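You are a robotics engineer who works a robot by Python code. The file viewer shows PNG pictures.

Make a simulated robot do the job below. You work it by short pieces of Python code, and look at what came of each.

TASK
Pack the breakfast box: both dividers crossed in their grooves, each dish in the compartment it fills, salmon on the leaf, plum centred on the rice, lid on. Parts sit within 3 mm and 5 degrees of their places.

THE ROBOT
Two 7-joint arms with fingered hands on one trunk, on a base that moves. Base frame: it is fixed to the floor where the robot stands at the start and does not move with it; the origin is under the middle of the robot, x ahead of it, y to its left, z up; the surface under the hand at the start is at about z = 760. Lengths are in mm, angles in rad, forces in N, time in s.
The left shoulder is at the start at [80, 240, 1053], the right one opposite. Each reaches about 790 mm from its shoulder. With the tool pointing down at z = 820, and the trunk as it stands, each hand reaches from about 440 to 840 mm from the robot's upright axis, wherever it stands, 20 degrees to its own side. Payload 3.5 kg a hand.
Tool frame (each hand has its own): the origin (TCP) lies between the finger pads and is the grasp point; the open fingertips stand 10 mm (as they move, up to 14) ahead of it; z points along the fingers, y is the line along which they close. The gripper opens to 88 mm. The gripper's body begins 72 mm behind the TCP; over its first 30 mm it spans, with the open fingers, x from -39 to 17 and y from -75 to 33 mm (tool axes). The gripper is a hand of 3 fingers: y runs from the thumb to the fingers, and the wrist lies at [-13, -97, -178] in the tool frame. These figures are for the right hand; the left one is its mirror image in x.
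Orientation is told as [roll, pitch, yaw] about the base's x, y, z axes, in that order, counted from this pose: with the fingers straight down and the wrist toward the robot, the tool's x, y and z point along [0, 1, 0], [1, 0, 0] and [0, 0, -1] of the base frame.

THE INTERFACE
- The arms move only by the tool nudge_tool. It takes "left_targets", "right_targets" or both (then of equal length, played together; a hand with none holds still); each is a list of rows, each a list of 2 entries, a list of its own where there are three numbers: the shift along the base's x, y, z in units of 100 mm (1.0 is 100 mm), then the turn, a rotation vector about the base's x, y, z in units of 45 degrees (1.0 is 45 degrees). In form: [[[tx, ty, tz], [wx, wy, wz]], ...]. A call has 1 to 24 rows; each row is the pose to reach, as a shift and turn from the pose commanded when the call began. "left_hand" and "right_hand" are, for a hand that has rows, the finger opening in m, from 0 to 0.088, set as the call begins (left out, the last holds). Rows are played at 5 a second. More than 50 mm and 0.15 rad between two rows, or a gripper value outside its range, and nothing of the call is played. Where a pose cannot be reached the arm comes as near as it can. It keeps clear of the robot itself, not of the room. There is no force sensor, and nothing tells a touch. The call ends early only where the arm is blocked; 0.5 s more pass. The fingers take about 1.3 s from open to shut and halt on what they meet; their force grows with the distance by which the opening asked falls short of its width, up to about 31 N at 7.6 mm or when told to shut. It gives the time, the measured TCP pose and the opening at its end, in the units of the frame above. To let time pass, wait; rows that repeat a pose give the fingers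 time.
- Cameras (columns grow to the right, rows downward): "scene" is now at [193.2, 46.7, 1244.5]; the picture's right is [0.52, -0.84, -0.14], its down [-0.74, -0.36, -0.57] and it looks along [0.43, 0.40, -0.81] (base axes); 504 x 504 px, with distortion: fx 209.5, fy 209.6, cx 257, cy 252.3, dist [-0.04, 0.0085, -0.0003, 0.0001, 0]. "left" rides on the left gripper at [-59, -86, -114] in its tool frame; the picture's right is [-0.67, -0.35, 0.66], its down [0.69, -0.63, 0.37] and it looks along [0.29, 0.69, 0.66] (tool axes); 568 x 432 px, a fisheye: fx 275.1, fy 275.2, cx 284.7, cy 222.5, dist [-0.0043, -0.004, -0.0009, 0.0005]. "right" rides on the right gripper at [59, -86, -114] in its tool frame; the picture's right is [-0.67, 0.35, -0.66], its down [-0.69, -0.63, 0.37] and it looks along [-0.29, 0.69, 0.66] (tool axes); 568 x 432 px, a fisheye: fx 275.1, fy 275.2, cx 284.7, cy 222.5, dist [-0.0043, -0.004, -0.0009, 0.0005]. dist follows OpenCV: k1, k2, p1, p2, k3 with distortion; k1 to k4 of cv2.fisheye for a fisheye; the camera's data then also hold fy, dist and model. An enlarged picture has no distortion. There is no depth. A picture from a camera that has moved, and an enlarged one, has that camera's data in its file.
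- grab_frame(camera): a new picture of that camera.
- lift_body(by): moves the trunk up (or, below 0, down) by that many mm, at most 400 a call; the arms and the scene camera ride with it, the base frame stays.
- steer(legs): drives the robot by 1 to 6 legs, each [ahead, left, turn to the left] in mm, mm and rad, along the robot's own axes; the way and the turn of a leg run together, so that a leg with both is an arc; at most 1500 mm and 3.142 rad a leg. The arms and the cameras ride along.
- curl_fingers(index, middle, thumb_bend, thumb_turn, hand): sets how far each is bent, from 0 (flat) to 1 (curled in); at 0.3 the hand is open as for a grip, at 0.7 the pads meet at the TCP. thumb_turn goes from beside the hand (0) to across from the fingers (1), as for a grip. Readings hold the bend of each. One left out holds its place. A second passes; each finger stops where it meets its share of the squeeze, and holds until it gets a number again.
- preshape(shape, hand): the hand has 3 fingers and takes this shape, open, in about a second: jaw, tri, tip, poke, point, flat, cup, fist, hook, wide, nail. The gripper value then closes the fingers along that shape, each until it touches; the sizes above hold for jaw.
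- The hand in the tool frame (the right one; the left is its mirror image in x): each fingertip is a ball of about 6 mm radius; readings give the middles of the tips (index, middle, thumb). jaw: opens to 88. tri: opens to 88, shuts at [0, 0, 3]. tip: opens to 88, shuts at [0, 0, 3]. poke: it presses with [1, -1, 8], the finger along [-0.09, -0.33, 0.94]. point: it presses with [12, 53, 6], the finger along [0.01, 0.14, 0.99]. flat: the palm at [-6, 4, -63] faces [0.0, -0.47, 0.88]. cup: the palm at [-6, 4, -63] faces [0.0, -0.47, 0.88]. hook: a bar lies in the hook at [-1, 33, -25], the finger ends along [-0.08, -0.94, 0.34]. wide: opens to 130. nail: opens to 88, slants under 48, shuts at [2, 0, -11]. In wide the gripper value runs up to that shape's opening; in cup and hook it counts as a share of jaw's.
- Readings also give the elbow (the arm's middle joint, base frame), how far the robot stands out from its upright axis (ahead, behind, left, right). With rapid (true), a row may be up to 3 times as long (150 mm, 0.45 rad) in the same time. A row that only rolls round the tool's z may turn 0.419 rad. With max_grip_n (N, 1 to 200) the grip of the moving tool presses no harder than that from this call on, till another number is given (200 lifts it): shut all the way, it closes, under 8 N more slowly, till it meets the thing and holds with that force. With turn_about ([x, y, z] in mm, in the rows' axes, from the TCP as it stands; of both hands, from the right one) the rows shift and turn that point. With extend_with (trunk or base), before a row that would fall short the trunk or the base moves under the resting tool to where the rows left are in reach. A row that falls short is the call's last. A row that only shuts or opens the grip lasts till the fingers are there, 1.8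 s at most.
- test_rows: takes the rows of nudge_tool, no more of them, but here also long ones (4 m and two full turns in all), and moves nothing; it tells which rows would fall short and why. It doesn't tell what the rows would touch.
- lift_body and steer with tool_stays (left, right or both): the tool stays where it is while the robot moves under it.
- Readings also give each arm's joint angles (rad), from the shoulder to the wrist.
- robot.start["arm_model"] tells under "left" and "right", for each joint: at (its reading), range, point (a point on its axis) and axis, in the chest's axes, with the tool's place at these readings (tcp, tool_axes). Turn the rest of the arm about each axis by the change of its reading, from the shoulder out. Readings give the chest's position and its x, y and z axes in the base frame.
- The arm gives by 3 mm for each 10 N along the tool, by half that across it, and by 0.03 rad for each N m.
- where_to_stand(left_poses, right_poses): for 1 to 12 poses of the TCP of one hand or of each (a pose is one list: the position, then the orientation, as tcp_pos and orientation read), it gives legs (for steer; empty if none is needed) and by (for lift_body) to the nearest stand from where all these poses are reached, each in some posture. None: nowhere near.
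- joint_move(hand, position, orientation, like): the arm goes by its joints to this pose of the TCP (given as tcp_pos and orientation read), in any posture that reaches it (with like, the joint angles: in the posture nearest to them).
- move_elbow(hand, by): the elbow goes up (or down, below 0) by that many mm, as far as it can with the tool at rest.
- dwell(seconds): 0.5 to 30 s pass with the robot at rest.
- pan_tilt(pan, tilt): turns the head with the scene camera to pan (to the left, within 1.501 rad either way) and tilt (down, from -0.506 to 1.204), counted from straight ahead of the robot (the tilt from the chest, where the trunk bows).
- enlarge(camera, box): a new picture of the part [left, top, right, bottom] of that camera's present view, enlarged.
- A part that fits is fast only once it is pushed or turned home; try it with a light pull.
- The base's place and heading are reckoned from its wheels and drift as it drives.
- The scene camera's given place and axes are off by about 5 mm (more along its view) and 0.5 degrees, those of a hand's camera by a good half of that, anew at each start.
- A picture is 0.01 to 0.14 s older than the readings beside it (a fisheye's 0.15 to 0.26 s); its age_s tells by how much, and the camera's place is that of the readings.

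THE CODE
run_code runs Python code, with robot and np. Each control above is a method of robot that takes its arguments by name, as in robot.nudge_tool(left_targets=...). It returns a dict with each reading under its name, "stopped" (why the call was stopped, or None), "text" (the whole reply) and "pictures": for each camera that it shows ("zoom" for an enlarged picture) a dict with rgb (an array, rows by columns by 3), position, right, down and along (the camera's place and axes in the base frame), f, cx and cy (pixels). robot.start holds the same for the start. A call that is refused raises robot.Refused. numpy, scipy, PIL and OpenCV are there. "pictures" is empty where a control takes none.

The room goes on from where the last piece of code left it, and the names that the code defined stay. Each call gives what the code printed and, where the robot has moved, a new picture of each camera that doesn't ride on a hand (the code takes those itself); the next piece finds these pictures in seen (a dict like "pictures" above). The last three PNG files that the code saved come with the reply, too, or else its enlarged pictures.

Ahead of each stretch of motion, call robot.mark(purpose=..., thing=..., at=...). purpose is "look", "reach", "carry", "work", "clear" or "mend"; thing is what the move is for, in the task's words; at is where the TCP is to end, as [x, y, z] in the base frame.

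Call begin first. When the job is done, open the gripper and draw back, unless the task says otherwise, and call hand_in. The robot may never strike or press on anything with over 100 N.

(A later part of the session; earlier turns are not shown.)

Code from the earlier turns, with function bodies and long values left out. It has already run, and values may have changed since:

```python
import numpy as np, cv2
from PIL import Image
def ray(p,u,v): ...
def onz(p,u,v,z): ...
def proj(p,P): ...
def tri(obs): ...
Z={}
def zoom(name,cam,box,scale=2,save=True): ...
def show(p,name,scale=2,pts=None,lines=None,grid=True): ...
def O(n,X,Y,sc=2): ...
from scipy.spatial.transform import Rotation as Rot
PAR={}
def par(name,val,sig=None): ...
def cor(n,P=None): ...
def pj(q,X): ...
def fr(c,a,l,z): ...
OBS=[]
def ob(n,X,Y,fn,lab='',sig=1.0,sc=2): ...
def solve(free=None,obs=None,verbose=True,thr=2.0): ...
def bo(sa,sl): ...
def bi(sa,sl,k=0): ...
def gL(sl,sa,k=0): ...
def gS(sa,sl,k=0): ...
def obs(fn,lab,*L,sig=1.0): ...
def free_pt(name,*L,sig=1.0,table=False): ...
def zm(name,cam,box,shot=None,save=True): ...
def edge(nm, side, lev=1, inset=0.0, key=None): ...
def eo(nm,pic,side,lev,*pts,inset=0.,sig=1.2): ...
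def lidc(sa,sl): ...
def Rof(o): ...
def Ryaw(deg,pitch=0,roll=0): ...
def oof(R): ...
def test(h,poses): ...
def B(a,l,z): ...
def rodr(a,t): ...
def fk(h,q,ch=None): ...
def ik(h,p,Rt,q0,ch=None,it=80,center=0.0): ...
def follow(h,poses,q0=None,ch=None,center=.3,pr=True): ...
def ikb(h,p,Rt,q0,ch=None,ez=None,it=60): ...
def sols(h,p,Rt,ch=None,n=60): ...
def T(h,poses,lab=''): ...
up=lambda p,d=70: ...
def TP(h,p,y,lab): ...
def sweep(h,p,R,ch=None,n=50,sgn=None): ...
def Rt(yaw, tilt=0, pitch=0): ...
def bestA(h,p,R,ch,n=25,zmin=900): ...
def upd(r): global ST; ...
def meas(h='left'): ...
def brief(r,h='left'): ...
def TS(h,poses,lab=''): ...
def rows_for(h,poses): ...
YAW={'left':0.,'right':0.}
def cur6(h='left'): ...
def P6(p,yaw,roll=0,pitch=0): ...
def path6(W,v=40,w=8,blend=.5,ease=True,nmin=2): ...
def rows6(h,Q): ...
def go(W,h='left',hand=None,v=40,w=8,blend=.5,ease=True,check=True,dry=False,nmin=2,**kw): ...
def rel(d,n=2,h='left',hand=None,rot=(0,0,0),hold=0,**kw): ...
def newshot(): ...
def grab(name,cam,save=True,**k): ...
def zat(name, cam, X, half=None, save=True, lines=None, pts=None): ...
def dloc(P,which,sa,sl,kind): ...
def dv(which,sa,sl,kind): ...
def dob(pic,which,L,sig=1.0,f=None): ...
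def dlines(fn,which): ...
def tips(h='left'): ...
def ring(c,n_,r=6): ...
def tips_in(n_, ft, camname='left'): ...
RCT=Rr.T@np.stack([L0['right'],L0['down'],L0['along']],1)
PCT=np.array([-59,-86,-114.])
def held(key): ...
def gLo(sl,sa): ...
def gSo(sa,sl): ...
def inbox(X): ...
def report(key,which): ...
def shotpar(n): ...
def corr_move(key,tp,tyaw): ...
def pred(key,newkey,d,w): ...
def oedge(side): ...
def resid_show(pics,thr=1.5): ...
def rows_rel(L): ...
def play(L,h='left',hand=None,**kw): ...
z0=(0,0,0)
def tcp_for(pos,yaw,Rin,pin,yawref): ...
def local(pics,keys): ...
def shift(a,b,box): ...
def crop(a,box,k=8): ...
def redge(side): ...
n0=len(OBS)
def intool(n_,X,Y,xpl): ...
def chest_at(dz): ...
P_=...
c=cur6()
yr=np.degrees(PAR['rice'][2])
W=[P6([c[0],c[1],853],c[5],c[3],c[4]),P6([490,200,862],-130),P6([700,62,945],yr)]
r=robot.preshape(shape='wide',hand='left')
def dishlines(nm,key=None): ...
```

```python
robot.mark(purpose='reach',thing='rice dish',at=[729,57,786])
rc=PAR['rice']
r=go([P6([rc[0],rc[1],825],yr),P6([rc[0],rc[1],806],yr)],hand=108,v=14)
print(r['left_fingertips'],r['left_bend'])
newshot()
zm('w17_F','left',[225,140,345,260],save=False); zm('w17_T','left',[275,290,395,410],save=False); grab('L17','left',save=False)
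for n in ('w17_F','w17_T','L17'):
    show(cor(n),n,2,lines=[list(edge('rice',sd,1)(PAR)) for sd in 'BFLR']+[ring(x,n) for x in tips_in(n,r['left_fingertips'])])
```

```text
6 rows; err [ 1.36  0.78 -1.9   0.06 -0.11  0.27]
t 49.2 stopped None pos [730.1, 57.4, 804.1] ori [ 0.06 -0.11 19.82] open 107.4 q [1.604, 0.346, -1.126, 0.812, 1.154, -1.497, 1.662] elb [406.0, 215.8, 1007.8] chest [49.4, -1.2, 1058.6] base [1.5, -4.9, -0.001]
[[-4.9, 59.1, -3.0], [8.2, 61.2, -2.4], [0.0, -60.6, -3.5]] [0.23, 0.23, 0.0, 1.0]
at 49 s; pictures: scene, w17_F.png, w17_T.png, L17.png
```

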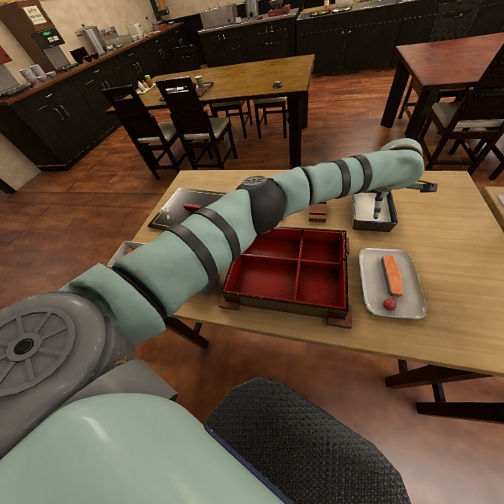

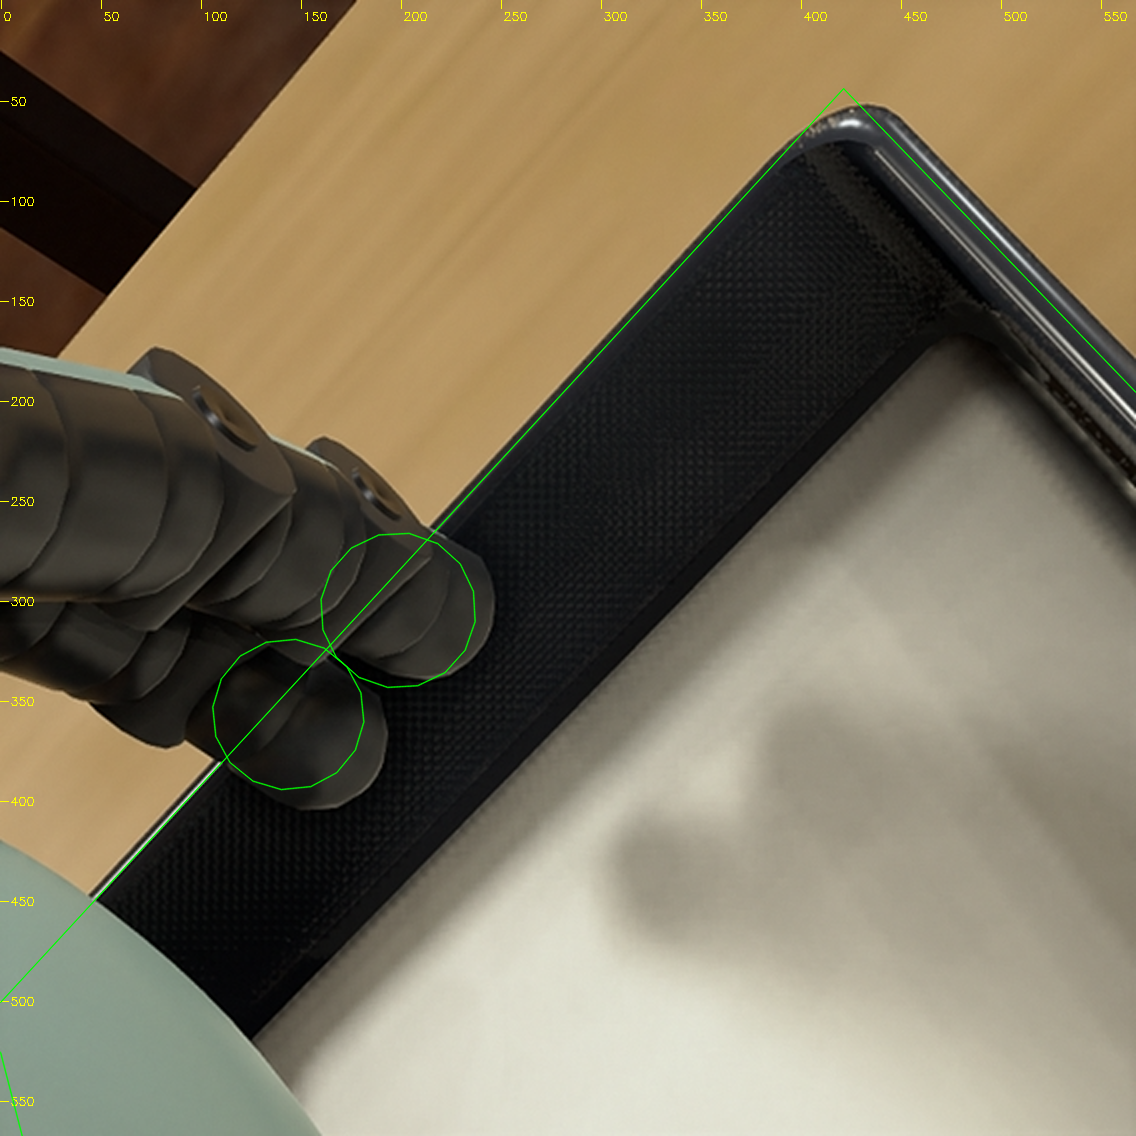

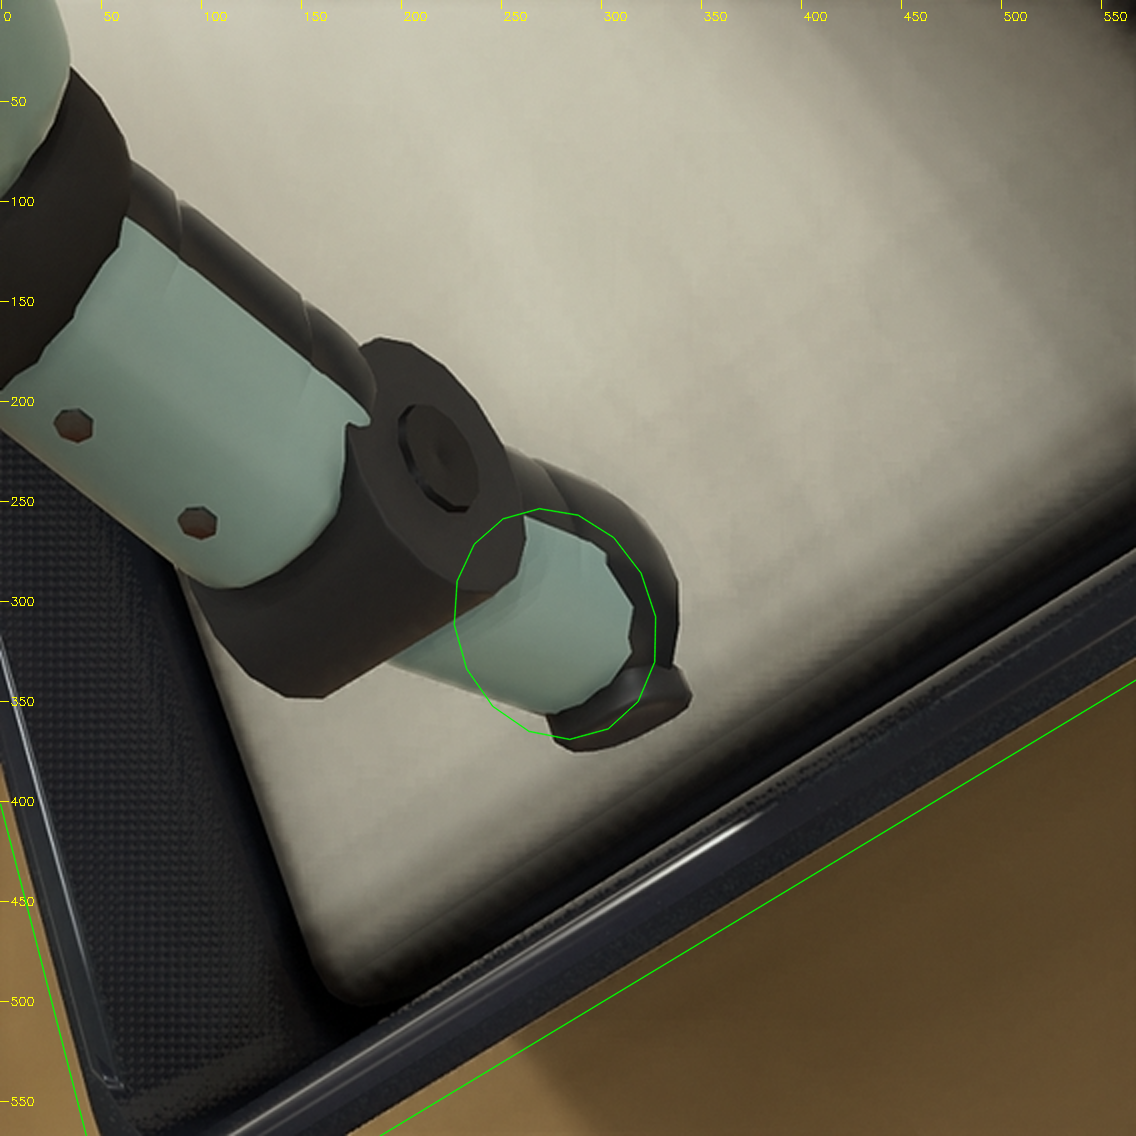

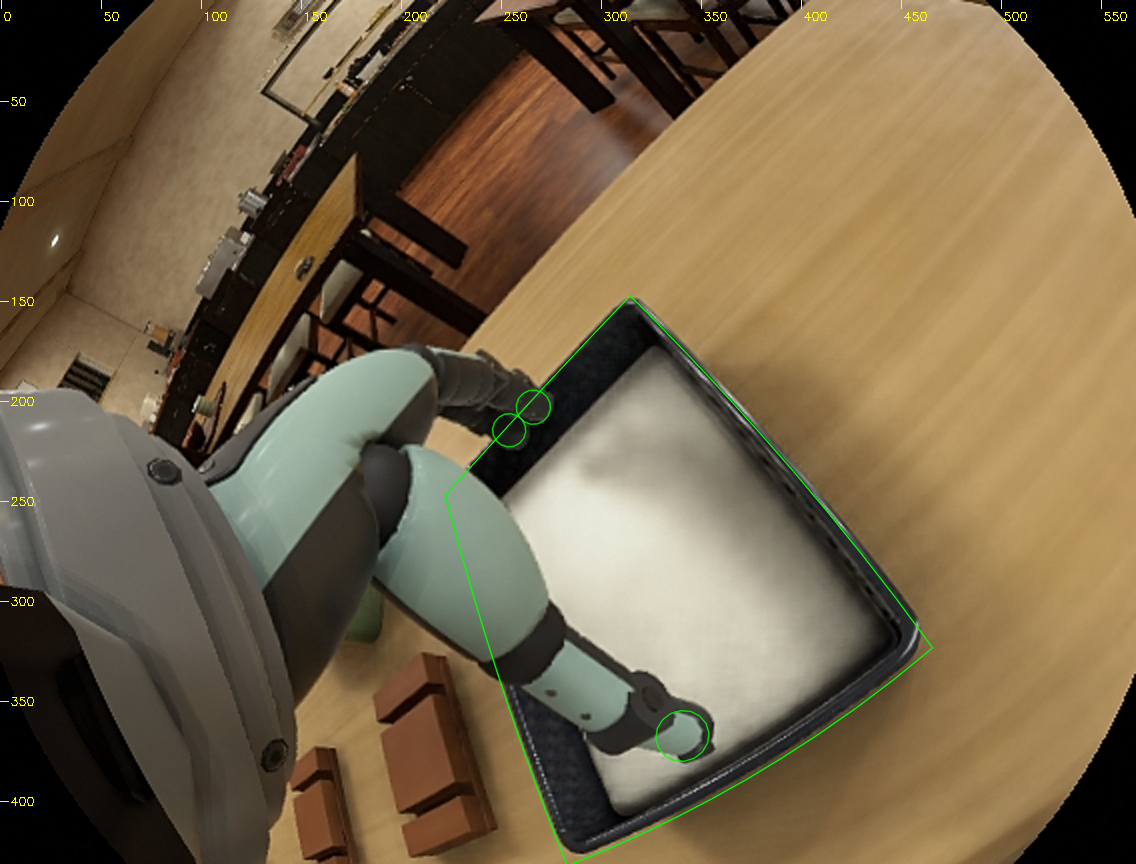

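```python
def tool_of(n_):
    # tool pose from the picture's camera pose with this shot's correction only
    P=dict(PAR); P['m_left']=np.zeros(6); p=cor(n_,P); Rc=np.stack([p['right'],p['down'],p['along']],1); Rtl=Rc@RCT.T
    return np.array(p['position'])-Rtl@PCT,Rtl
eo('rice','w17_F','B',1,(92,893),(770,162),sig=1.5); eo('rice','w17_F','R',1,(905,122),(1132,365),sig=1.5)
eo('rice','w17_T','F',1,(350,1132),(1132,660),sig=1.5); eo('rice','w17_T','L',1,(2,755),(85,1085),sig=1.5); eo('rice','L17','R',1,(905,600),sig=1); eo('rice','L17','F',1,(880,690),sig=1)
local(('w17_F','w17_T','L17'),[])
pt,Rtl=tool_of('L17'); print(pt,np.degrees(oof(Rtl)),rc[:2])
dd=np.r_[rc[:2]-pt[:2],0]
robot.mark(purpose='reach',thing='rice dish',at=[729,57,786])
dz=786-pt[2]
r=play([(dd+[0,0,dz*f],z0) for f in (.25,.6,.88,1)])
r=rel([0,0,0],n=1,hand=130); print(r['left_fingertips'],r['left_bend'])
newshot(); zm('w18_F','left',[215,130,335,250]); zm('w18_T','left',[275,310,395,430])
```

```text
sh_left17 [-0.5891, 1.2327, -0.225, -0.0006, -0.0003, -0.0006] [0.268, 0.307, 0.197, 0.001, 0.001, 0.001]
[728.33  57.79 806.33] [-0.02 -0.25 19.93] [728.74  56.62]
t 50.3 stopped None pos [728.3, 55.2, 788.1] ori [ 0.   -0.63 20.  ] open 108.4 q [1.587, 0.314, -1.14, 0.764, 1.114, -1.443, 1.651] elb [402.0, 211.2, 998.5] chest [48.8, -2.2, 1059.5] base [1.5, -4.9, -0.001]
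t 51.4 stopped None pos [730.0, 56.9, 784.5] ori [ 0.06 -0.4  19.71] open 129.0 q [1.583, 0.316, -1.141, 0.768, 1.114, -1.443, 1.653] elb [402.2, 206.0, 995.3] chest [50.6, -1.9, 1059.6] base [1.5, -4.9, -0.001]
[[-5.1, 66.7, -9.8], [8.3, 66.6, -10.1], [0.6, -60.4, -7.3]] [0.17, 0.19, 0.05, 1.0]
at 51 s; pictures: scene, w18_F.png, w18_T.png
```

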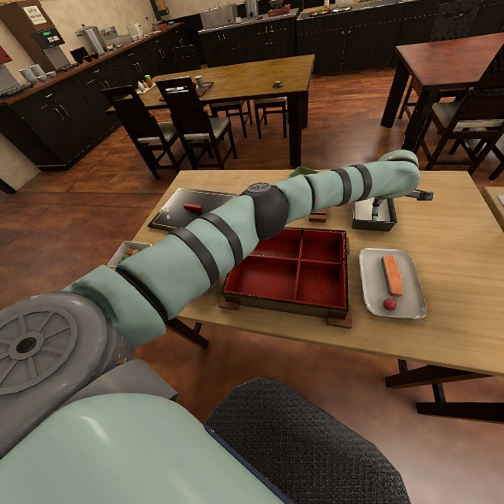

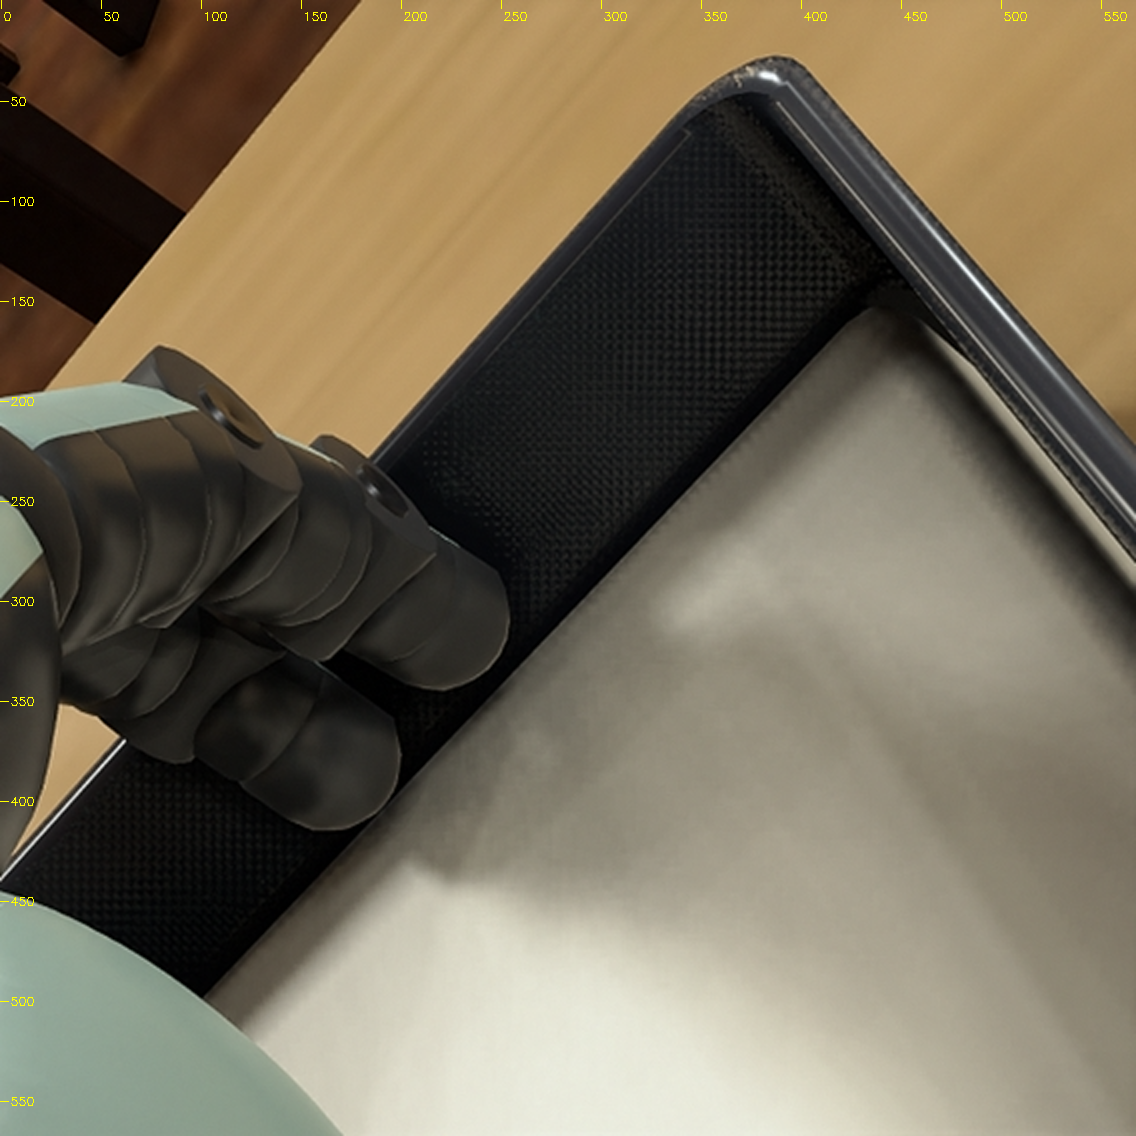

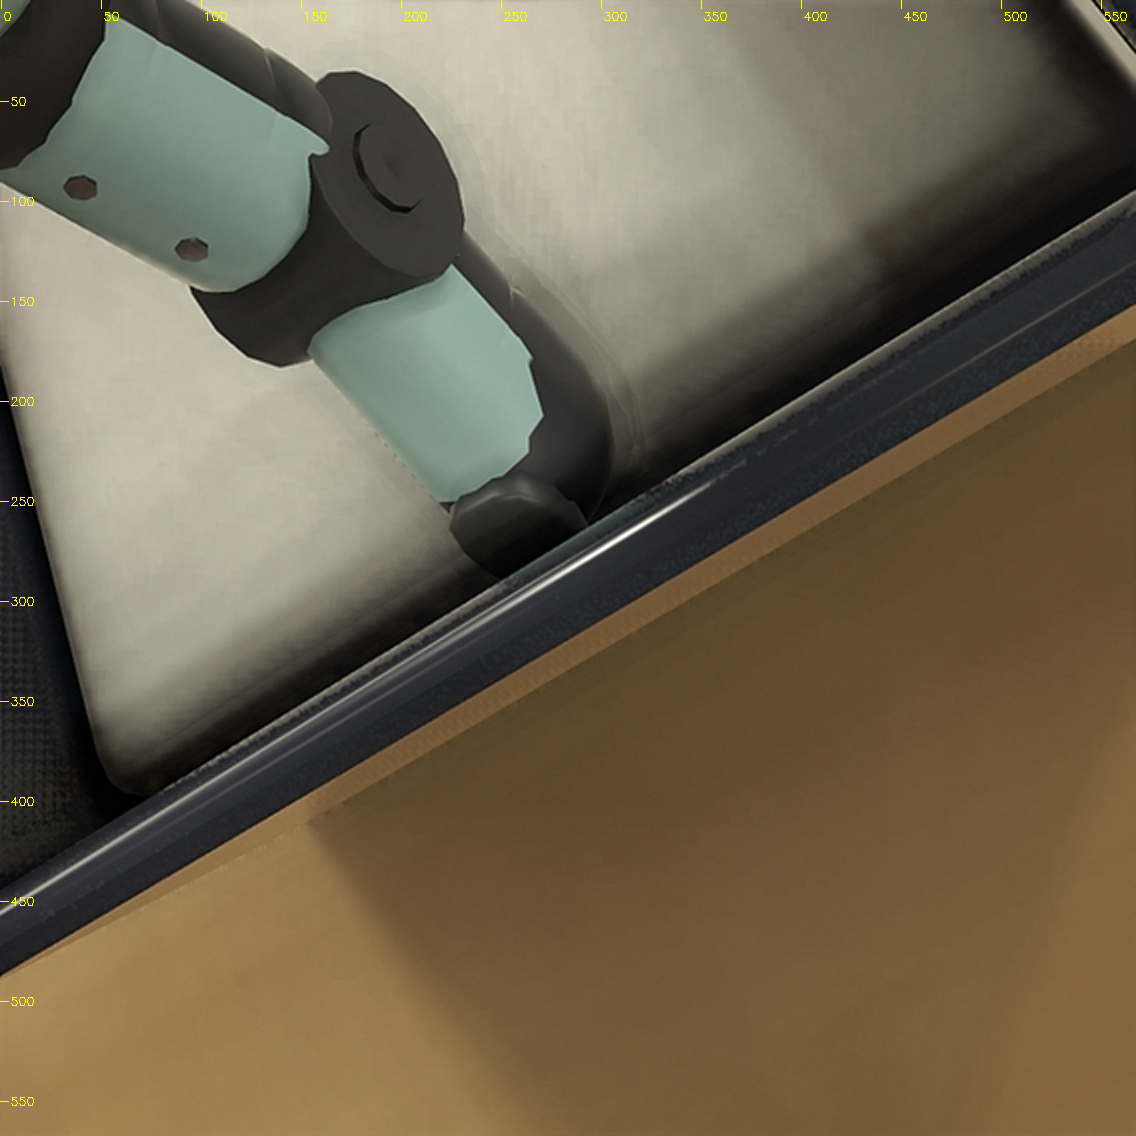

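```python
grab('L18','left',save=False); zat('r18_S','scene',[[729,57,790]],half=42,save=False)
robot.mark(purpose='carry',thing='rice dish',at=B(-41,51,792).tolist())
r=play([([0,0,z],z0) for z in (2,5,8,10)]); print(r['left_fingertips'],r['left_bend'])
newshot(); zm('w19_F','left',[215,130,335,250]); zm('w19_T','left',[275,310,395,430])
zat('r19_S','scene',[[729,57,790]],half=42,save=False)
Image.fromarray(np.hstack([Z['r18_S']['rgb'],Z['r19_S']['rgb']])).resize((1512,756),Image.BICUBIC).save('cmp.png')
```

```text
t 52.7 stopped None pos [730.1, 55.4, 793.6] ori [-0.06 -0.17 19.82] open 126.1 q [1.592, 0.328, -1.127, 0.787, 1.129, -1.47, 1.655] elb [402.7, 212.5, 1001.9] chest [51.8, -1.3, 1060.3] base [1.5, -4.9, -0.001]
[[-5.1, 66.7, -9.8], [9.1, 67.5, -8.5], [4.6, -59.9, -6.1]] [0.16, 0.18, 0.19, 1.0]
at 54 s; pictures: scene, w19_F.png, w19_T.png, cmp.png
```

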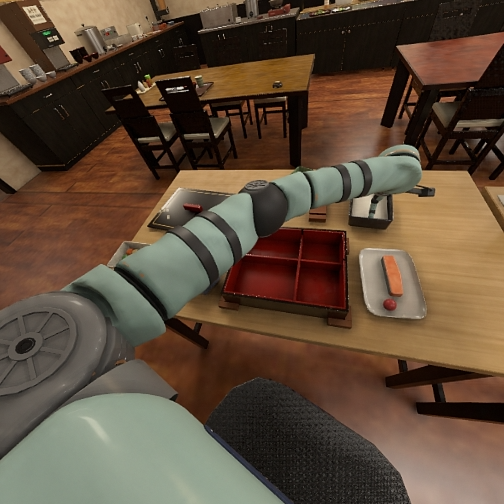

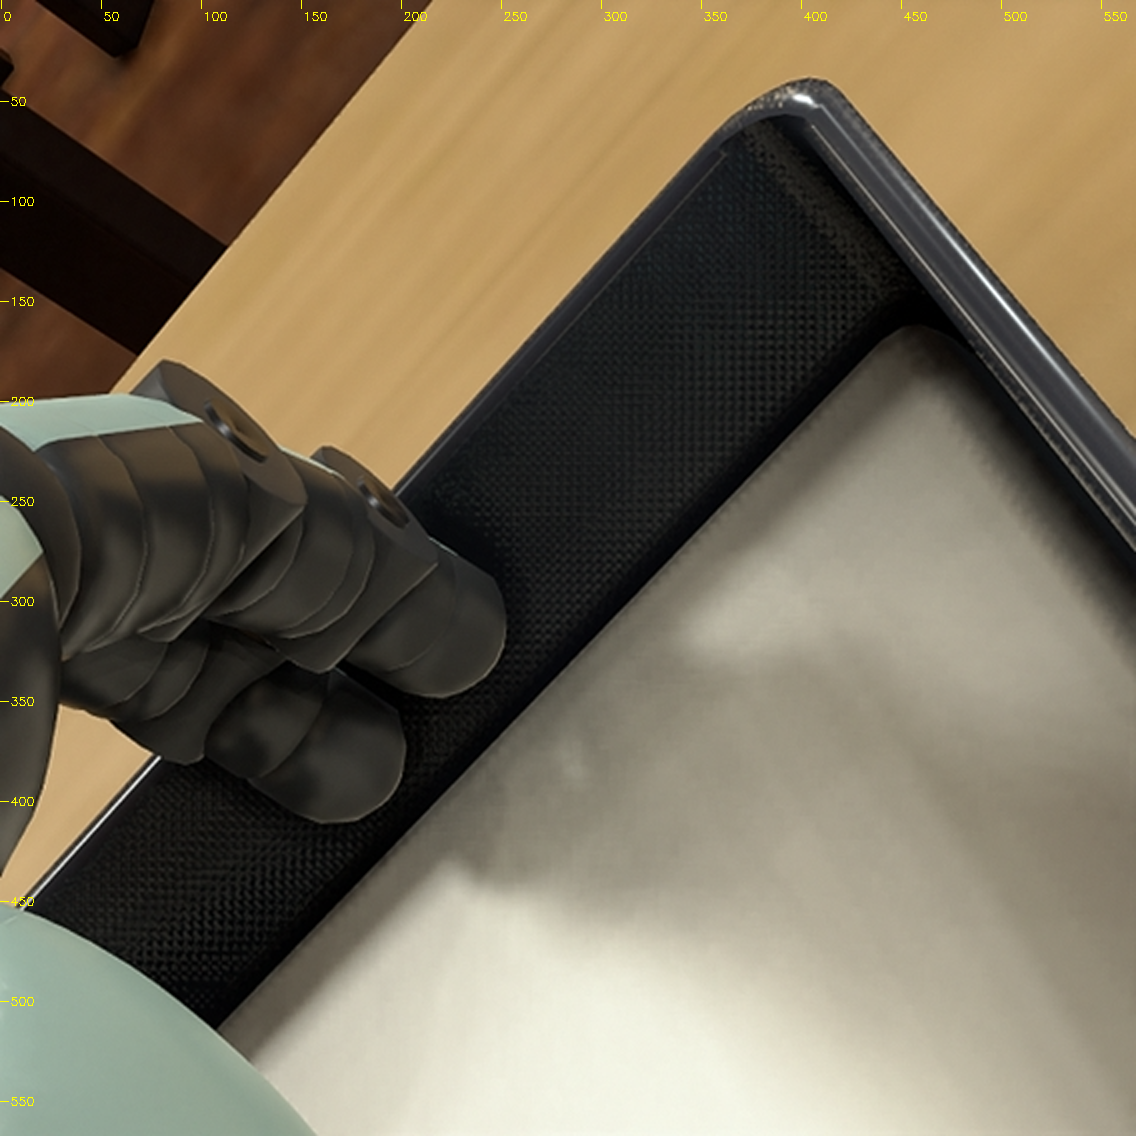

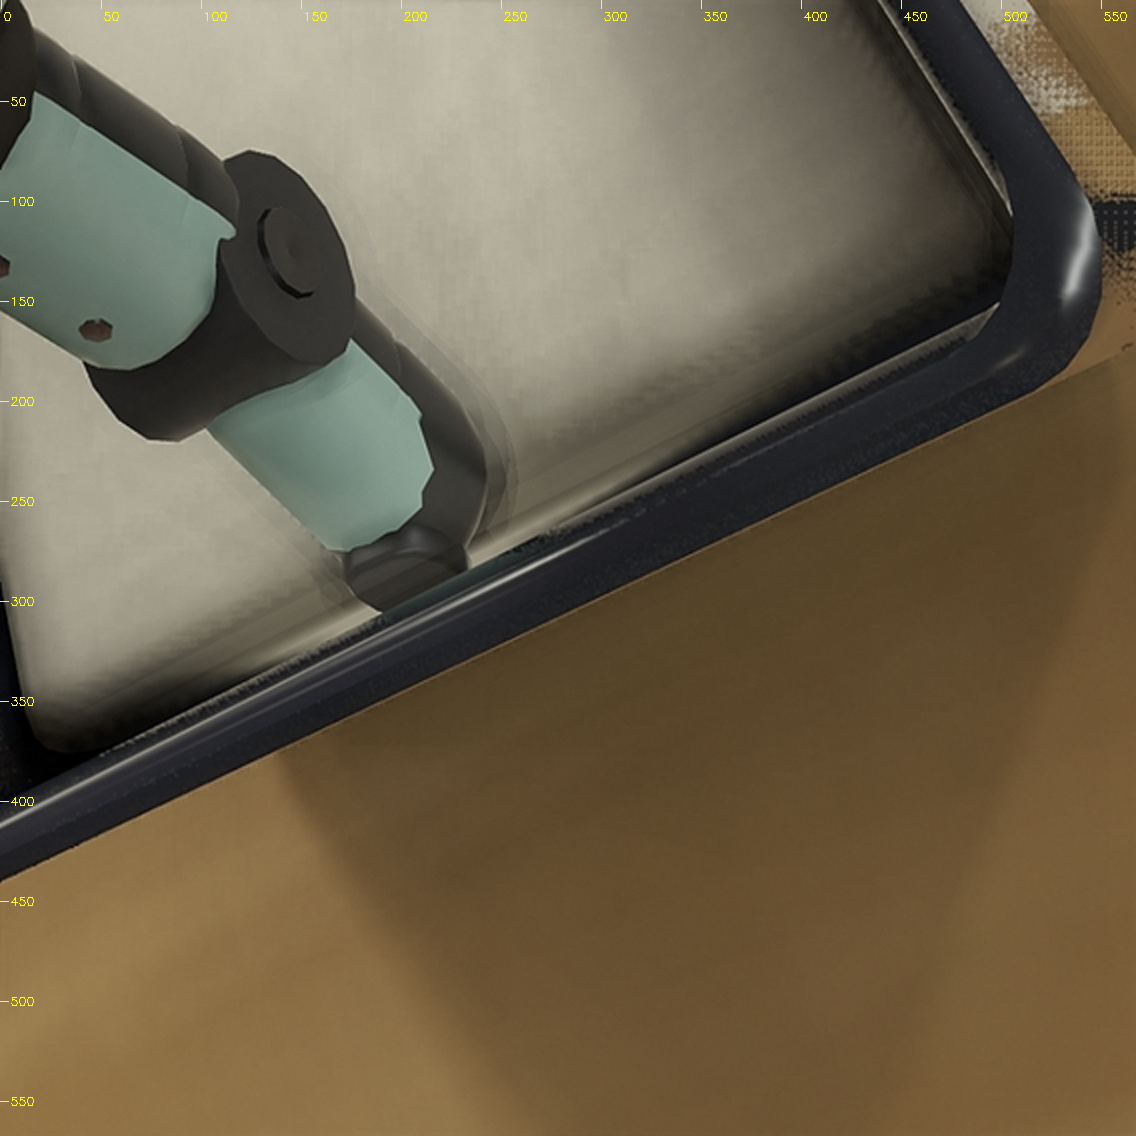

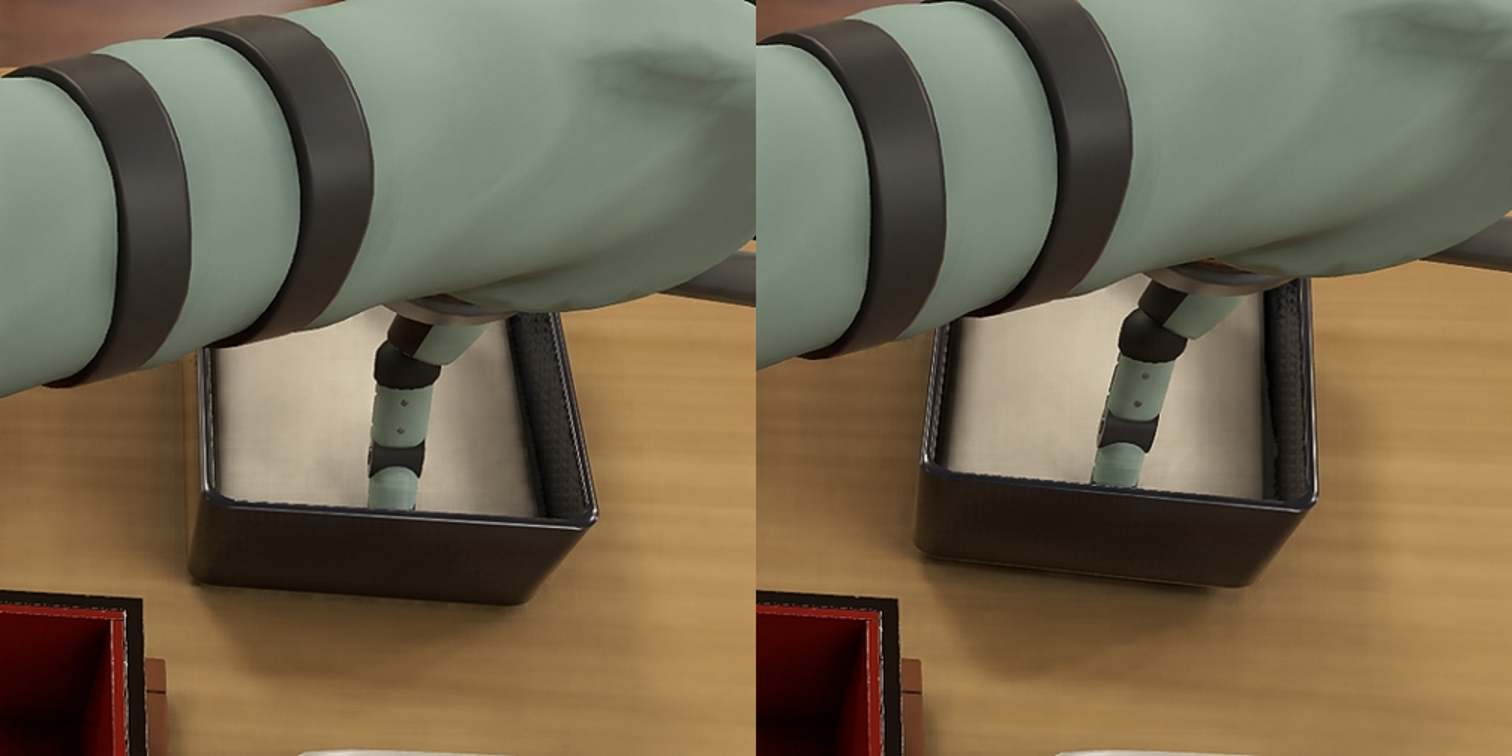

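```python
r=robot.dwell(seconds=1.0); upd(r); brief(r); print(r['left_fingertips'],r['left_bend'])
newshot(); zm('w20_T','left',[275,310,395,430]); grab('L20','left'); zat('r20_S','scene',[[729,57,790]],half=42)
print(shift(Z['w19_T']['rgb'].astype(np.float32).mean(2),Z['w20_T']['rgb'].astype(np.float32).mean(2),(470,60,535,190)))
```

```text
t 54.8 stopped None pos [730.1, 55.5, 793.3] ori [-0.17 -0.06 19.82] open 123.4 q [1.59, 0.328, -1.127, 0.785, 1.129, -1.47, 1.653] elb [402.7, 212.5, 1001.9] chest [51.7, -1.2, 1060.3] base [1.5, -4.9, -0.001]
[[-5.0, 69.6, -10.9], [9.2, 72.1, -12.3], [12.5, -55.7, -4.9]] [0.13, 0.14, 0.28, 1.0]
(-1, -14, 0.848)
at 55 s; pictures: scene, w20_T.png, L20.png, r20_S.png
```

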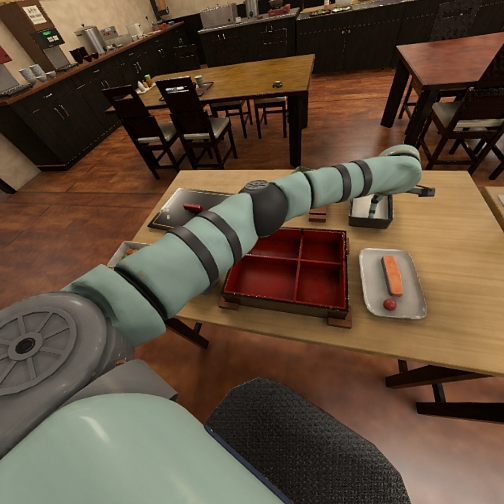

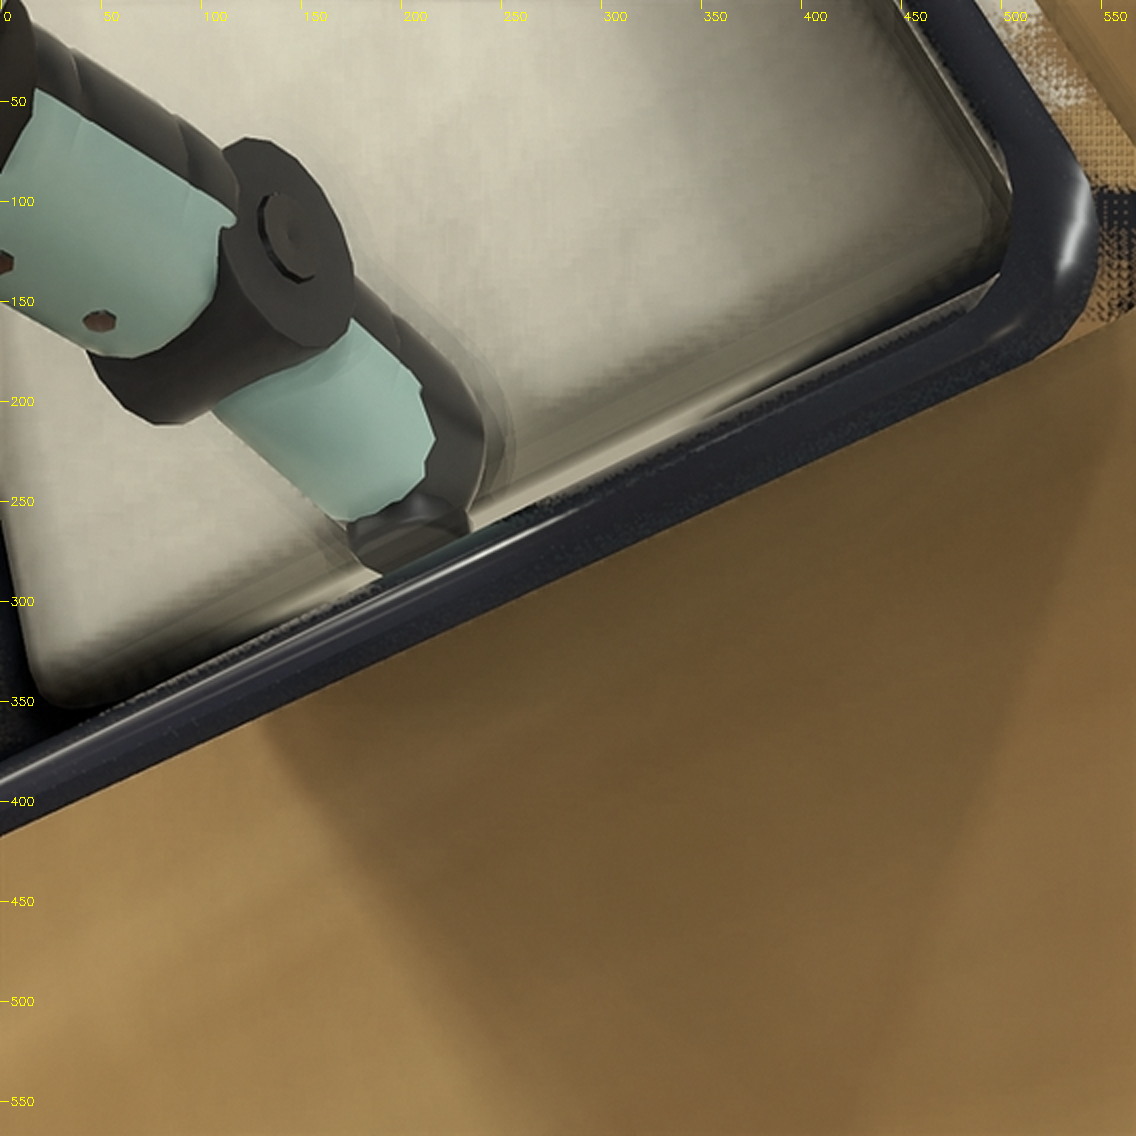

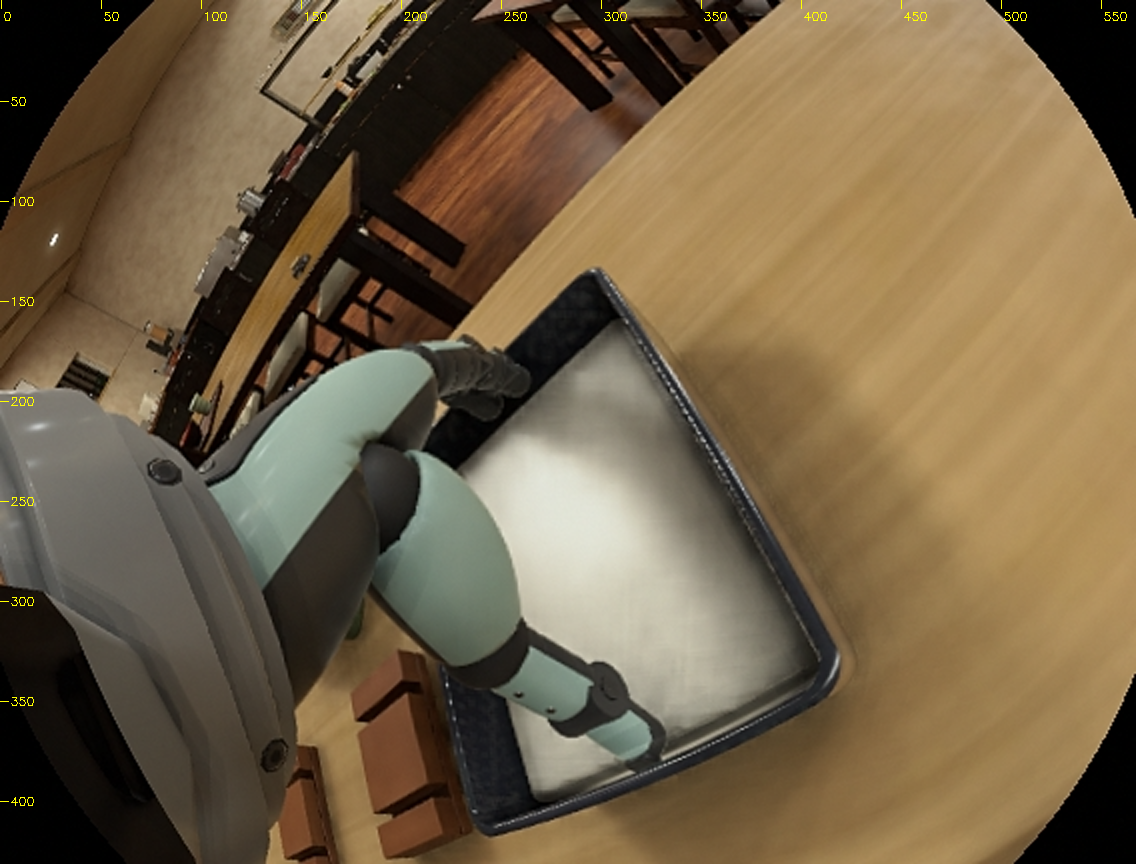

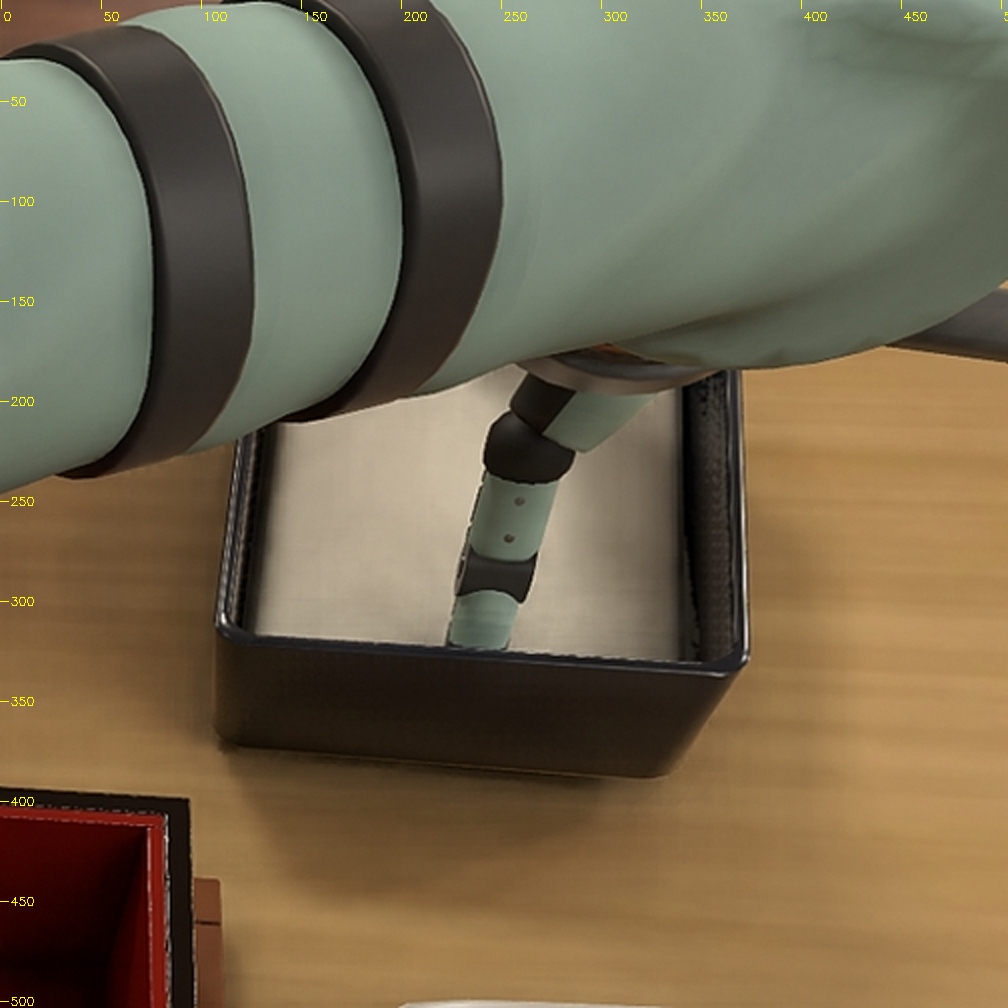

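```python
def edge6(nm,key,side,lev=1,inset=0.):
    def fn(P):
        h=P[key]; d=P[nm+'_d']; t=inset+(0 if lev==1 else d[3]); ha,hl=d[0]-t,d[1]-t; z=d[2] if lev==1 else .5
        e={'B':((ha,hl),(ha,-hl)),'F':((-ha,hl),(-ha,-hl)),'L':((ha,hl),(-ha,hl)),'R':((ha,-hl),(-ha,-hl))}[side]
        R=Rot.from_euler('ZYX',h[3:]).as_matrix(); return tuple(h[:3]+R@np.array([*x,z]) for x in e)
    return fn
def e6(nm,key,pic,side,lev,*pts,sig=1.3):
    for x,y in pts: ob(pic,x,y,edge6(nm,key,side,lev),nm+side+str(lev),sig)
def lines6(nm,key,levs=(0,1)): return [list(edge6(nm,key,sd,lv)(PAR)) for sd in 'BFLR' for lv in levs]
par('r20',[730,62,758,.27,0,0])
e6('rice','r20','w20_T','F',1,(2,834),(990,377)); e6('rice','r20','w20_T','R',1,(910,2),(1070,160),sig=4)
e6('rice','r20','L20','B',1,(465,388),(580,274)); e6('rice','r20','L20','R',1,(612,283),(830,630)); e6('rice','r20','L20','L',1,(441,690),(474,818)); e6('rice','r20','L20','F',1,(510,833),(800,712))
e6('rice','r20','r20_S','F',1,(260,646),(715,675)); e6('rice','r20','r20_S','F',0,(250,747),(650,777)); e6('rice','r20','r20_S','L',1,(234,445),(216,605)); e6('rice','r20','r20_S','R',1,(743,375),(750,640))
obs(bo(1,-1),'oBR',('r20_S',189,799))
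local(('w20_T','L20','r20_S'),['r20']); print(np.degrees(PAR['r20'][3:]))
show(cor('L20'),'L20',2,lines=lines6('rice','r20'))
```

```text
r20 [734.0661, 62.9397, 764.7663, 0.233, -0.0116, -0.0551] [1.137, 0.698, 0.94, 0.003, 0.009, 0.01]
sh_left20 [0.5318, 2.0574, 0.0589, -0.0003, 0.0003, -0.0006] [0.654, 0.97, 0.913, 0.001, 0.001, 0.002]
sh_scene20 [0.1732, -0.0861, -0.0348, 0.0002, 0.0002, 0.0001] [0.484, 0.466, 0.575, 0.001, 0.001, 0.001]
[13.35 -0.66 -3.16]
at 55 s; pictures: L20.png
```

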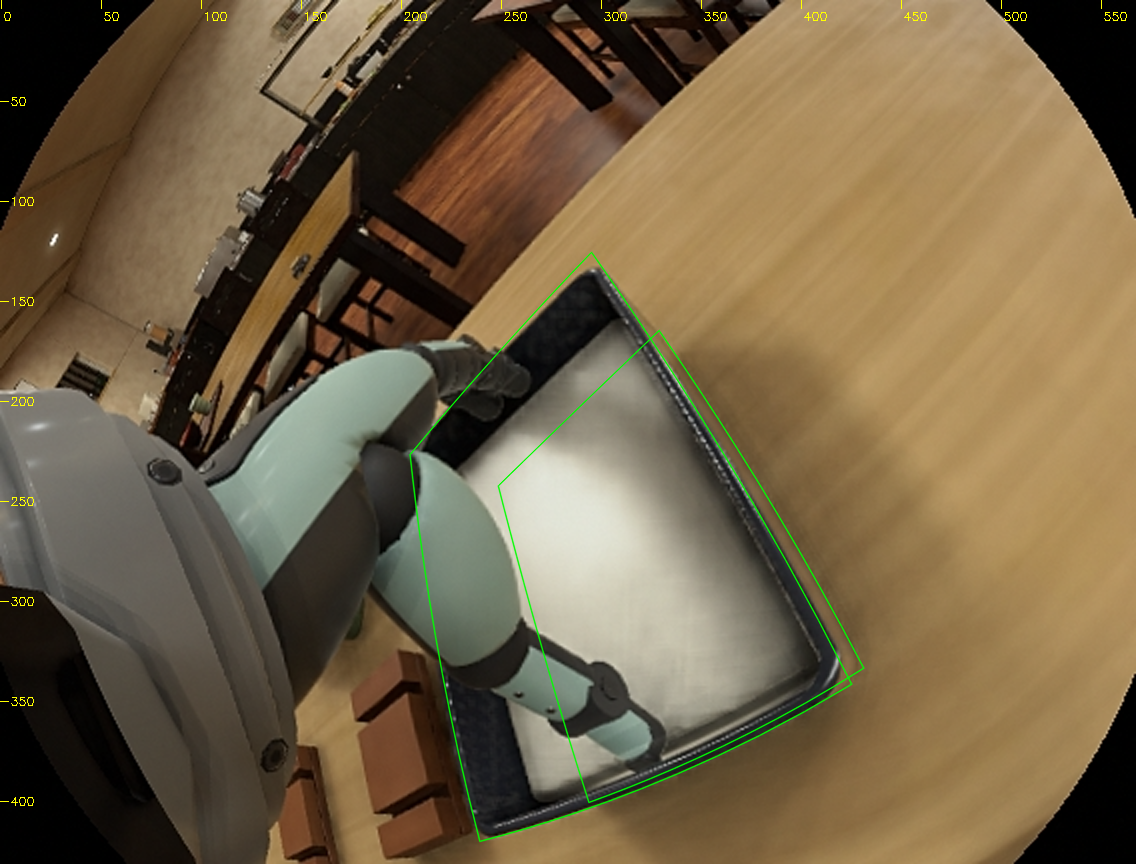

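```python
g=lambda n:Z[n]['rgb'].astype(np.float32).mean(2)
for i in range(2):
    r=robot.dwell(seconds=1.5); upd(r); print(r['time'],r['left_opening'],r['left_fingertips'],r['left_bend'])
    newshot(); zm('w21_T','left',[275,310,395,430],save=(i==1)); print(shift(g('w20_T'),g('w21_T'),(470,60,535,190)))
zm('w21_F','left',[215,130,335,250]); zat('r21_S','scene',[[729,57,790]],half=42)
```

```text
56.7 126.7 [[-4.8, 70.2, -11.7], [9.2, 72.1, -12.3], [12.5, -55.7, -4.9]] [0.13, 0.14, 0.28, 1.0]
(-12, 3, 0.733)
58.2 126.9 [[-4.8, 70.2, -11.7], [9.3, 71.7, -10.8], [12.5, -55.7, -4.9]] [0.13, 0.14, 0.28, 1.0]
(-11, 5, 0.773)
at 58 s; pictures: scene, w21_T.png, w21_F.png, r21_S.png
```

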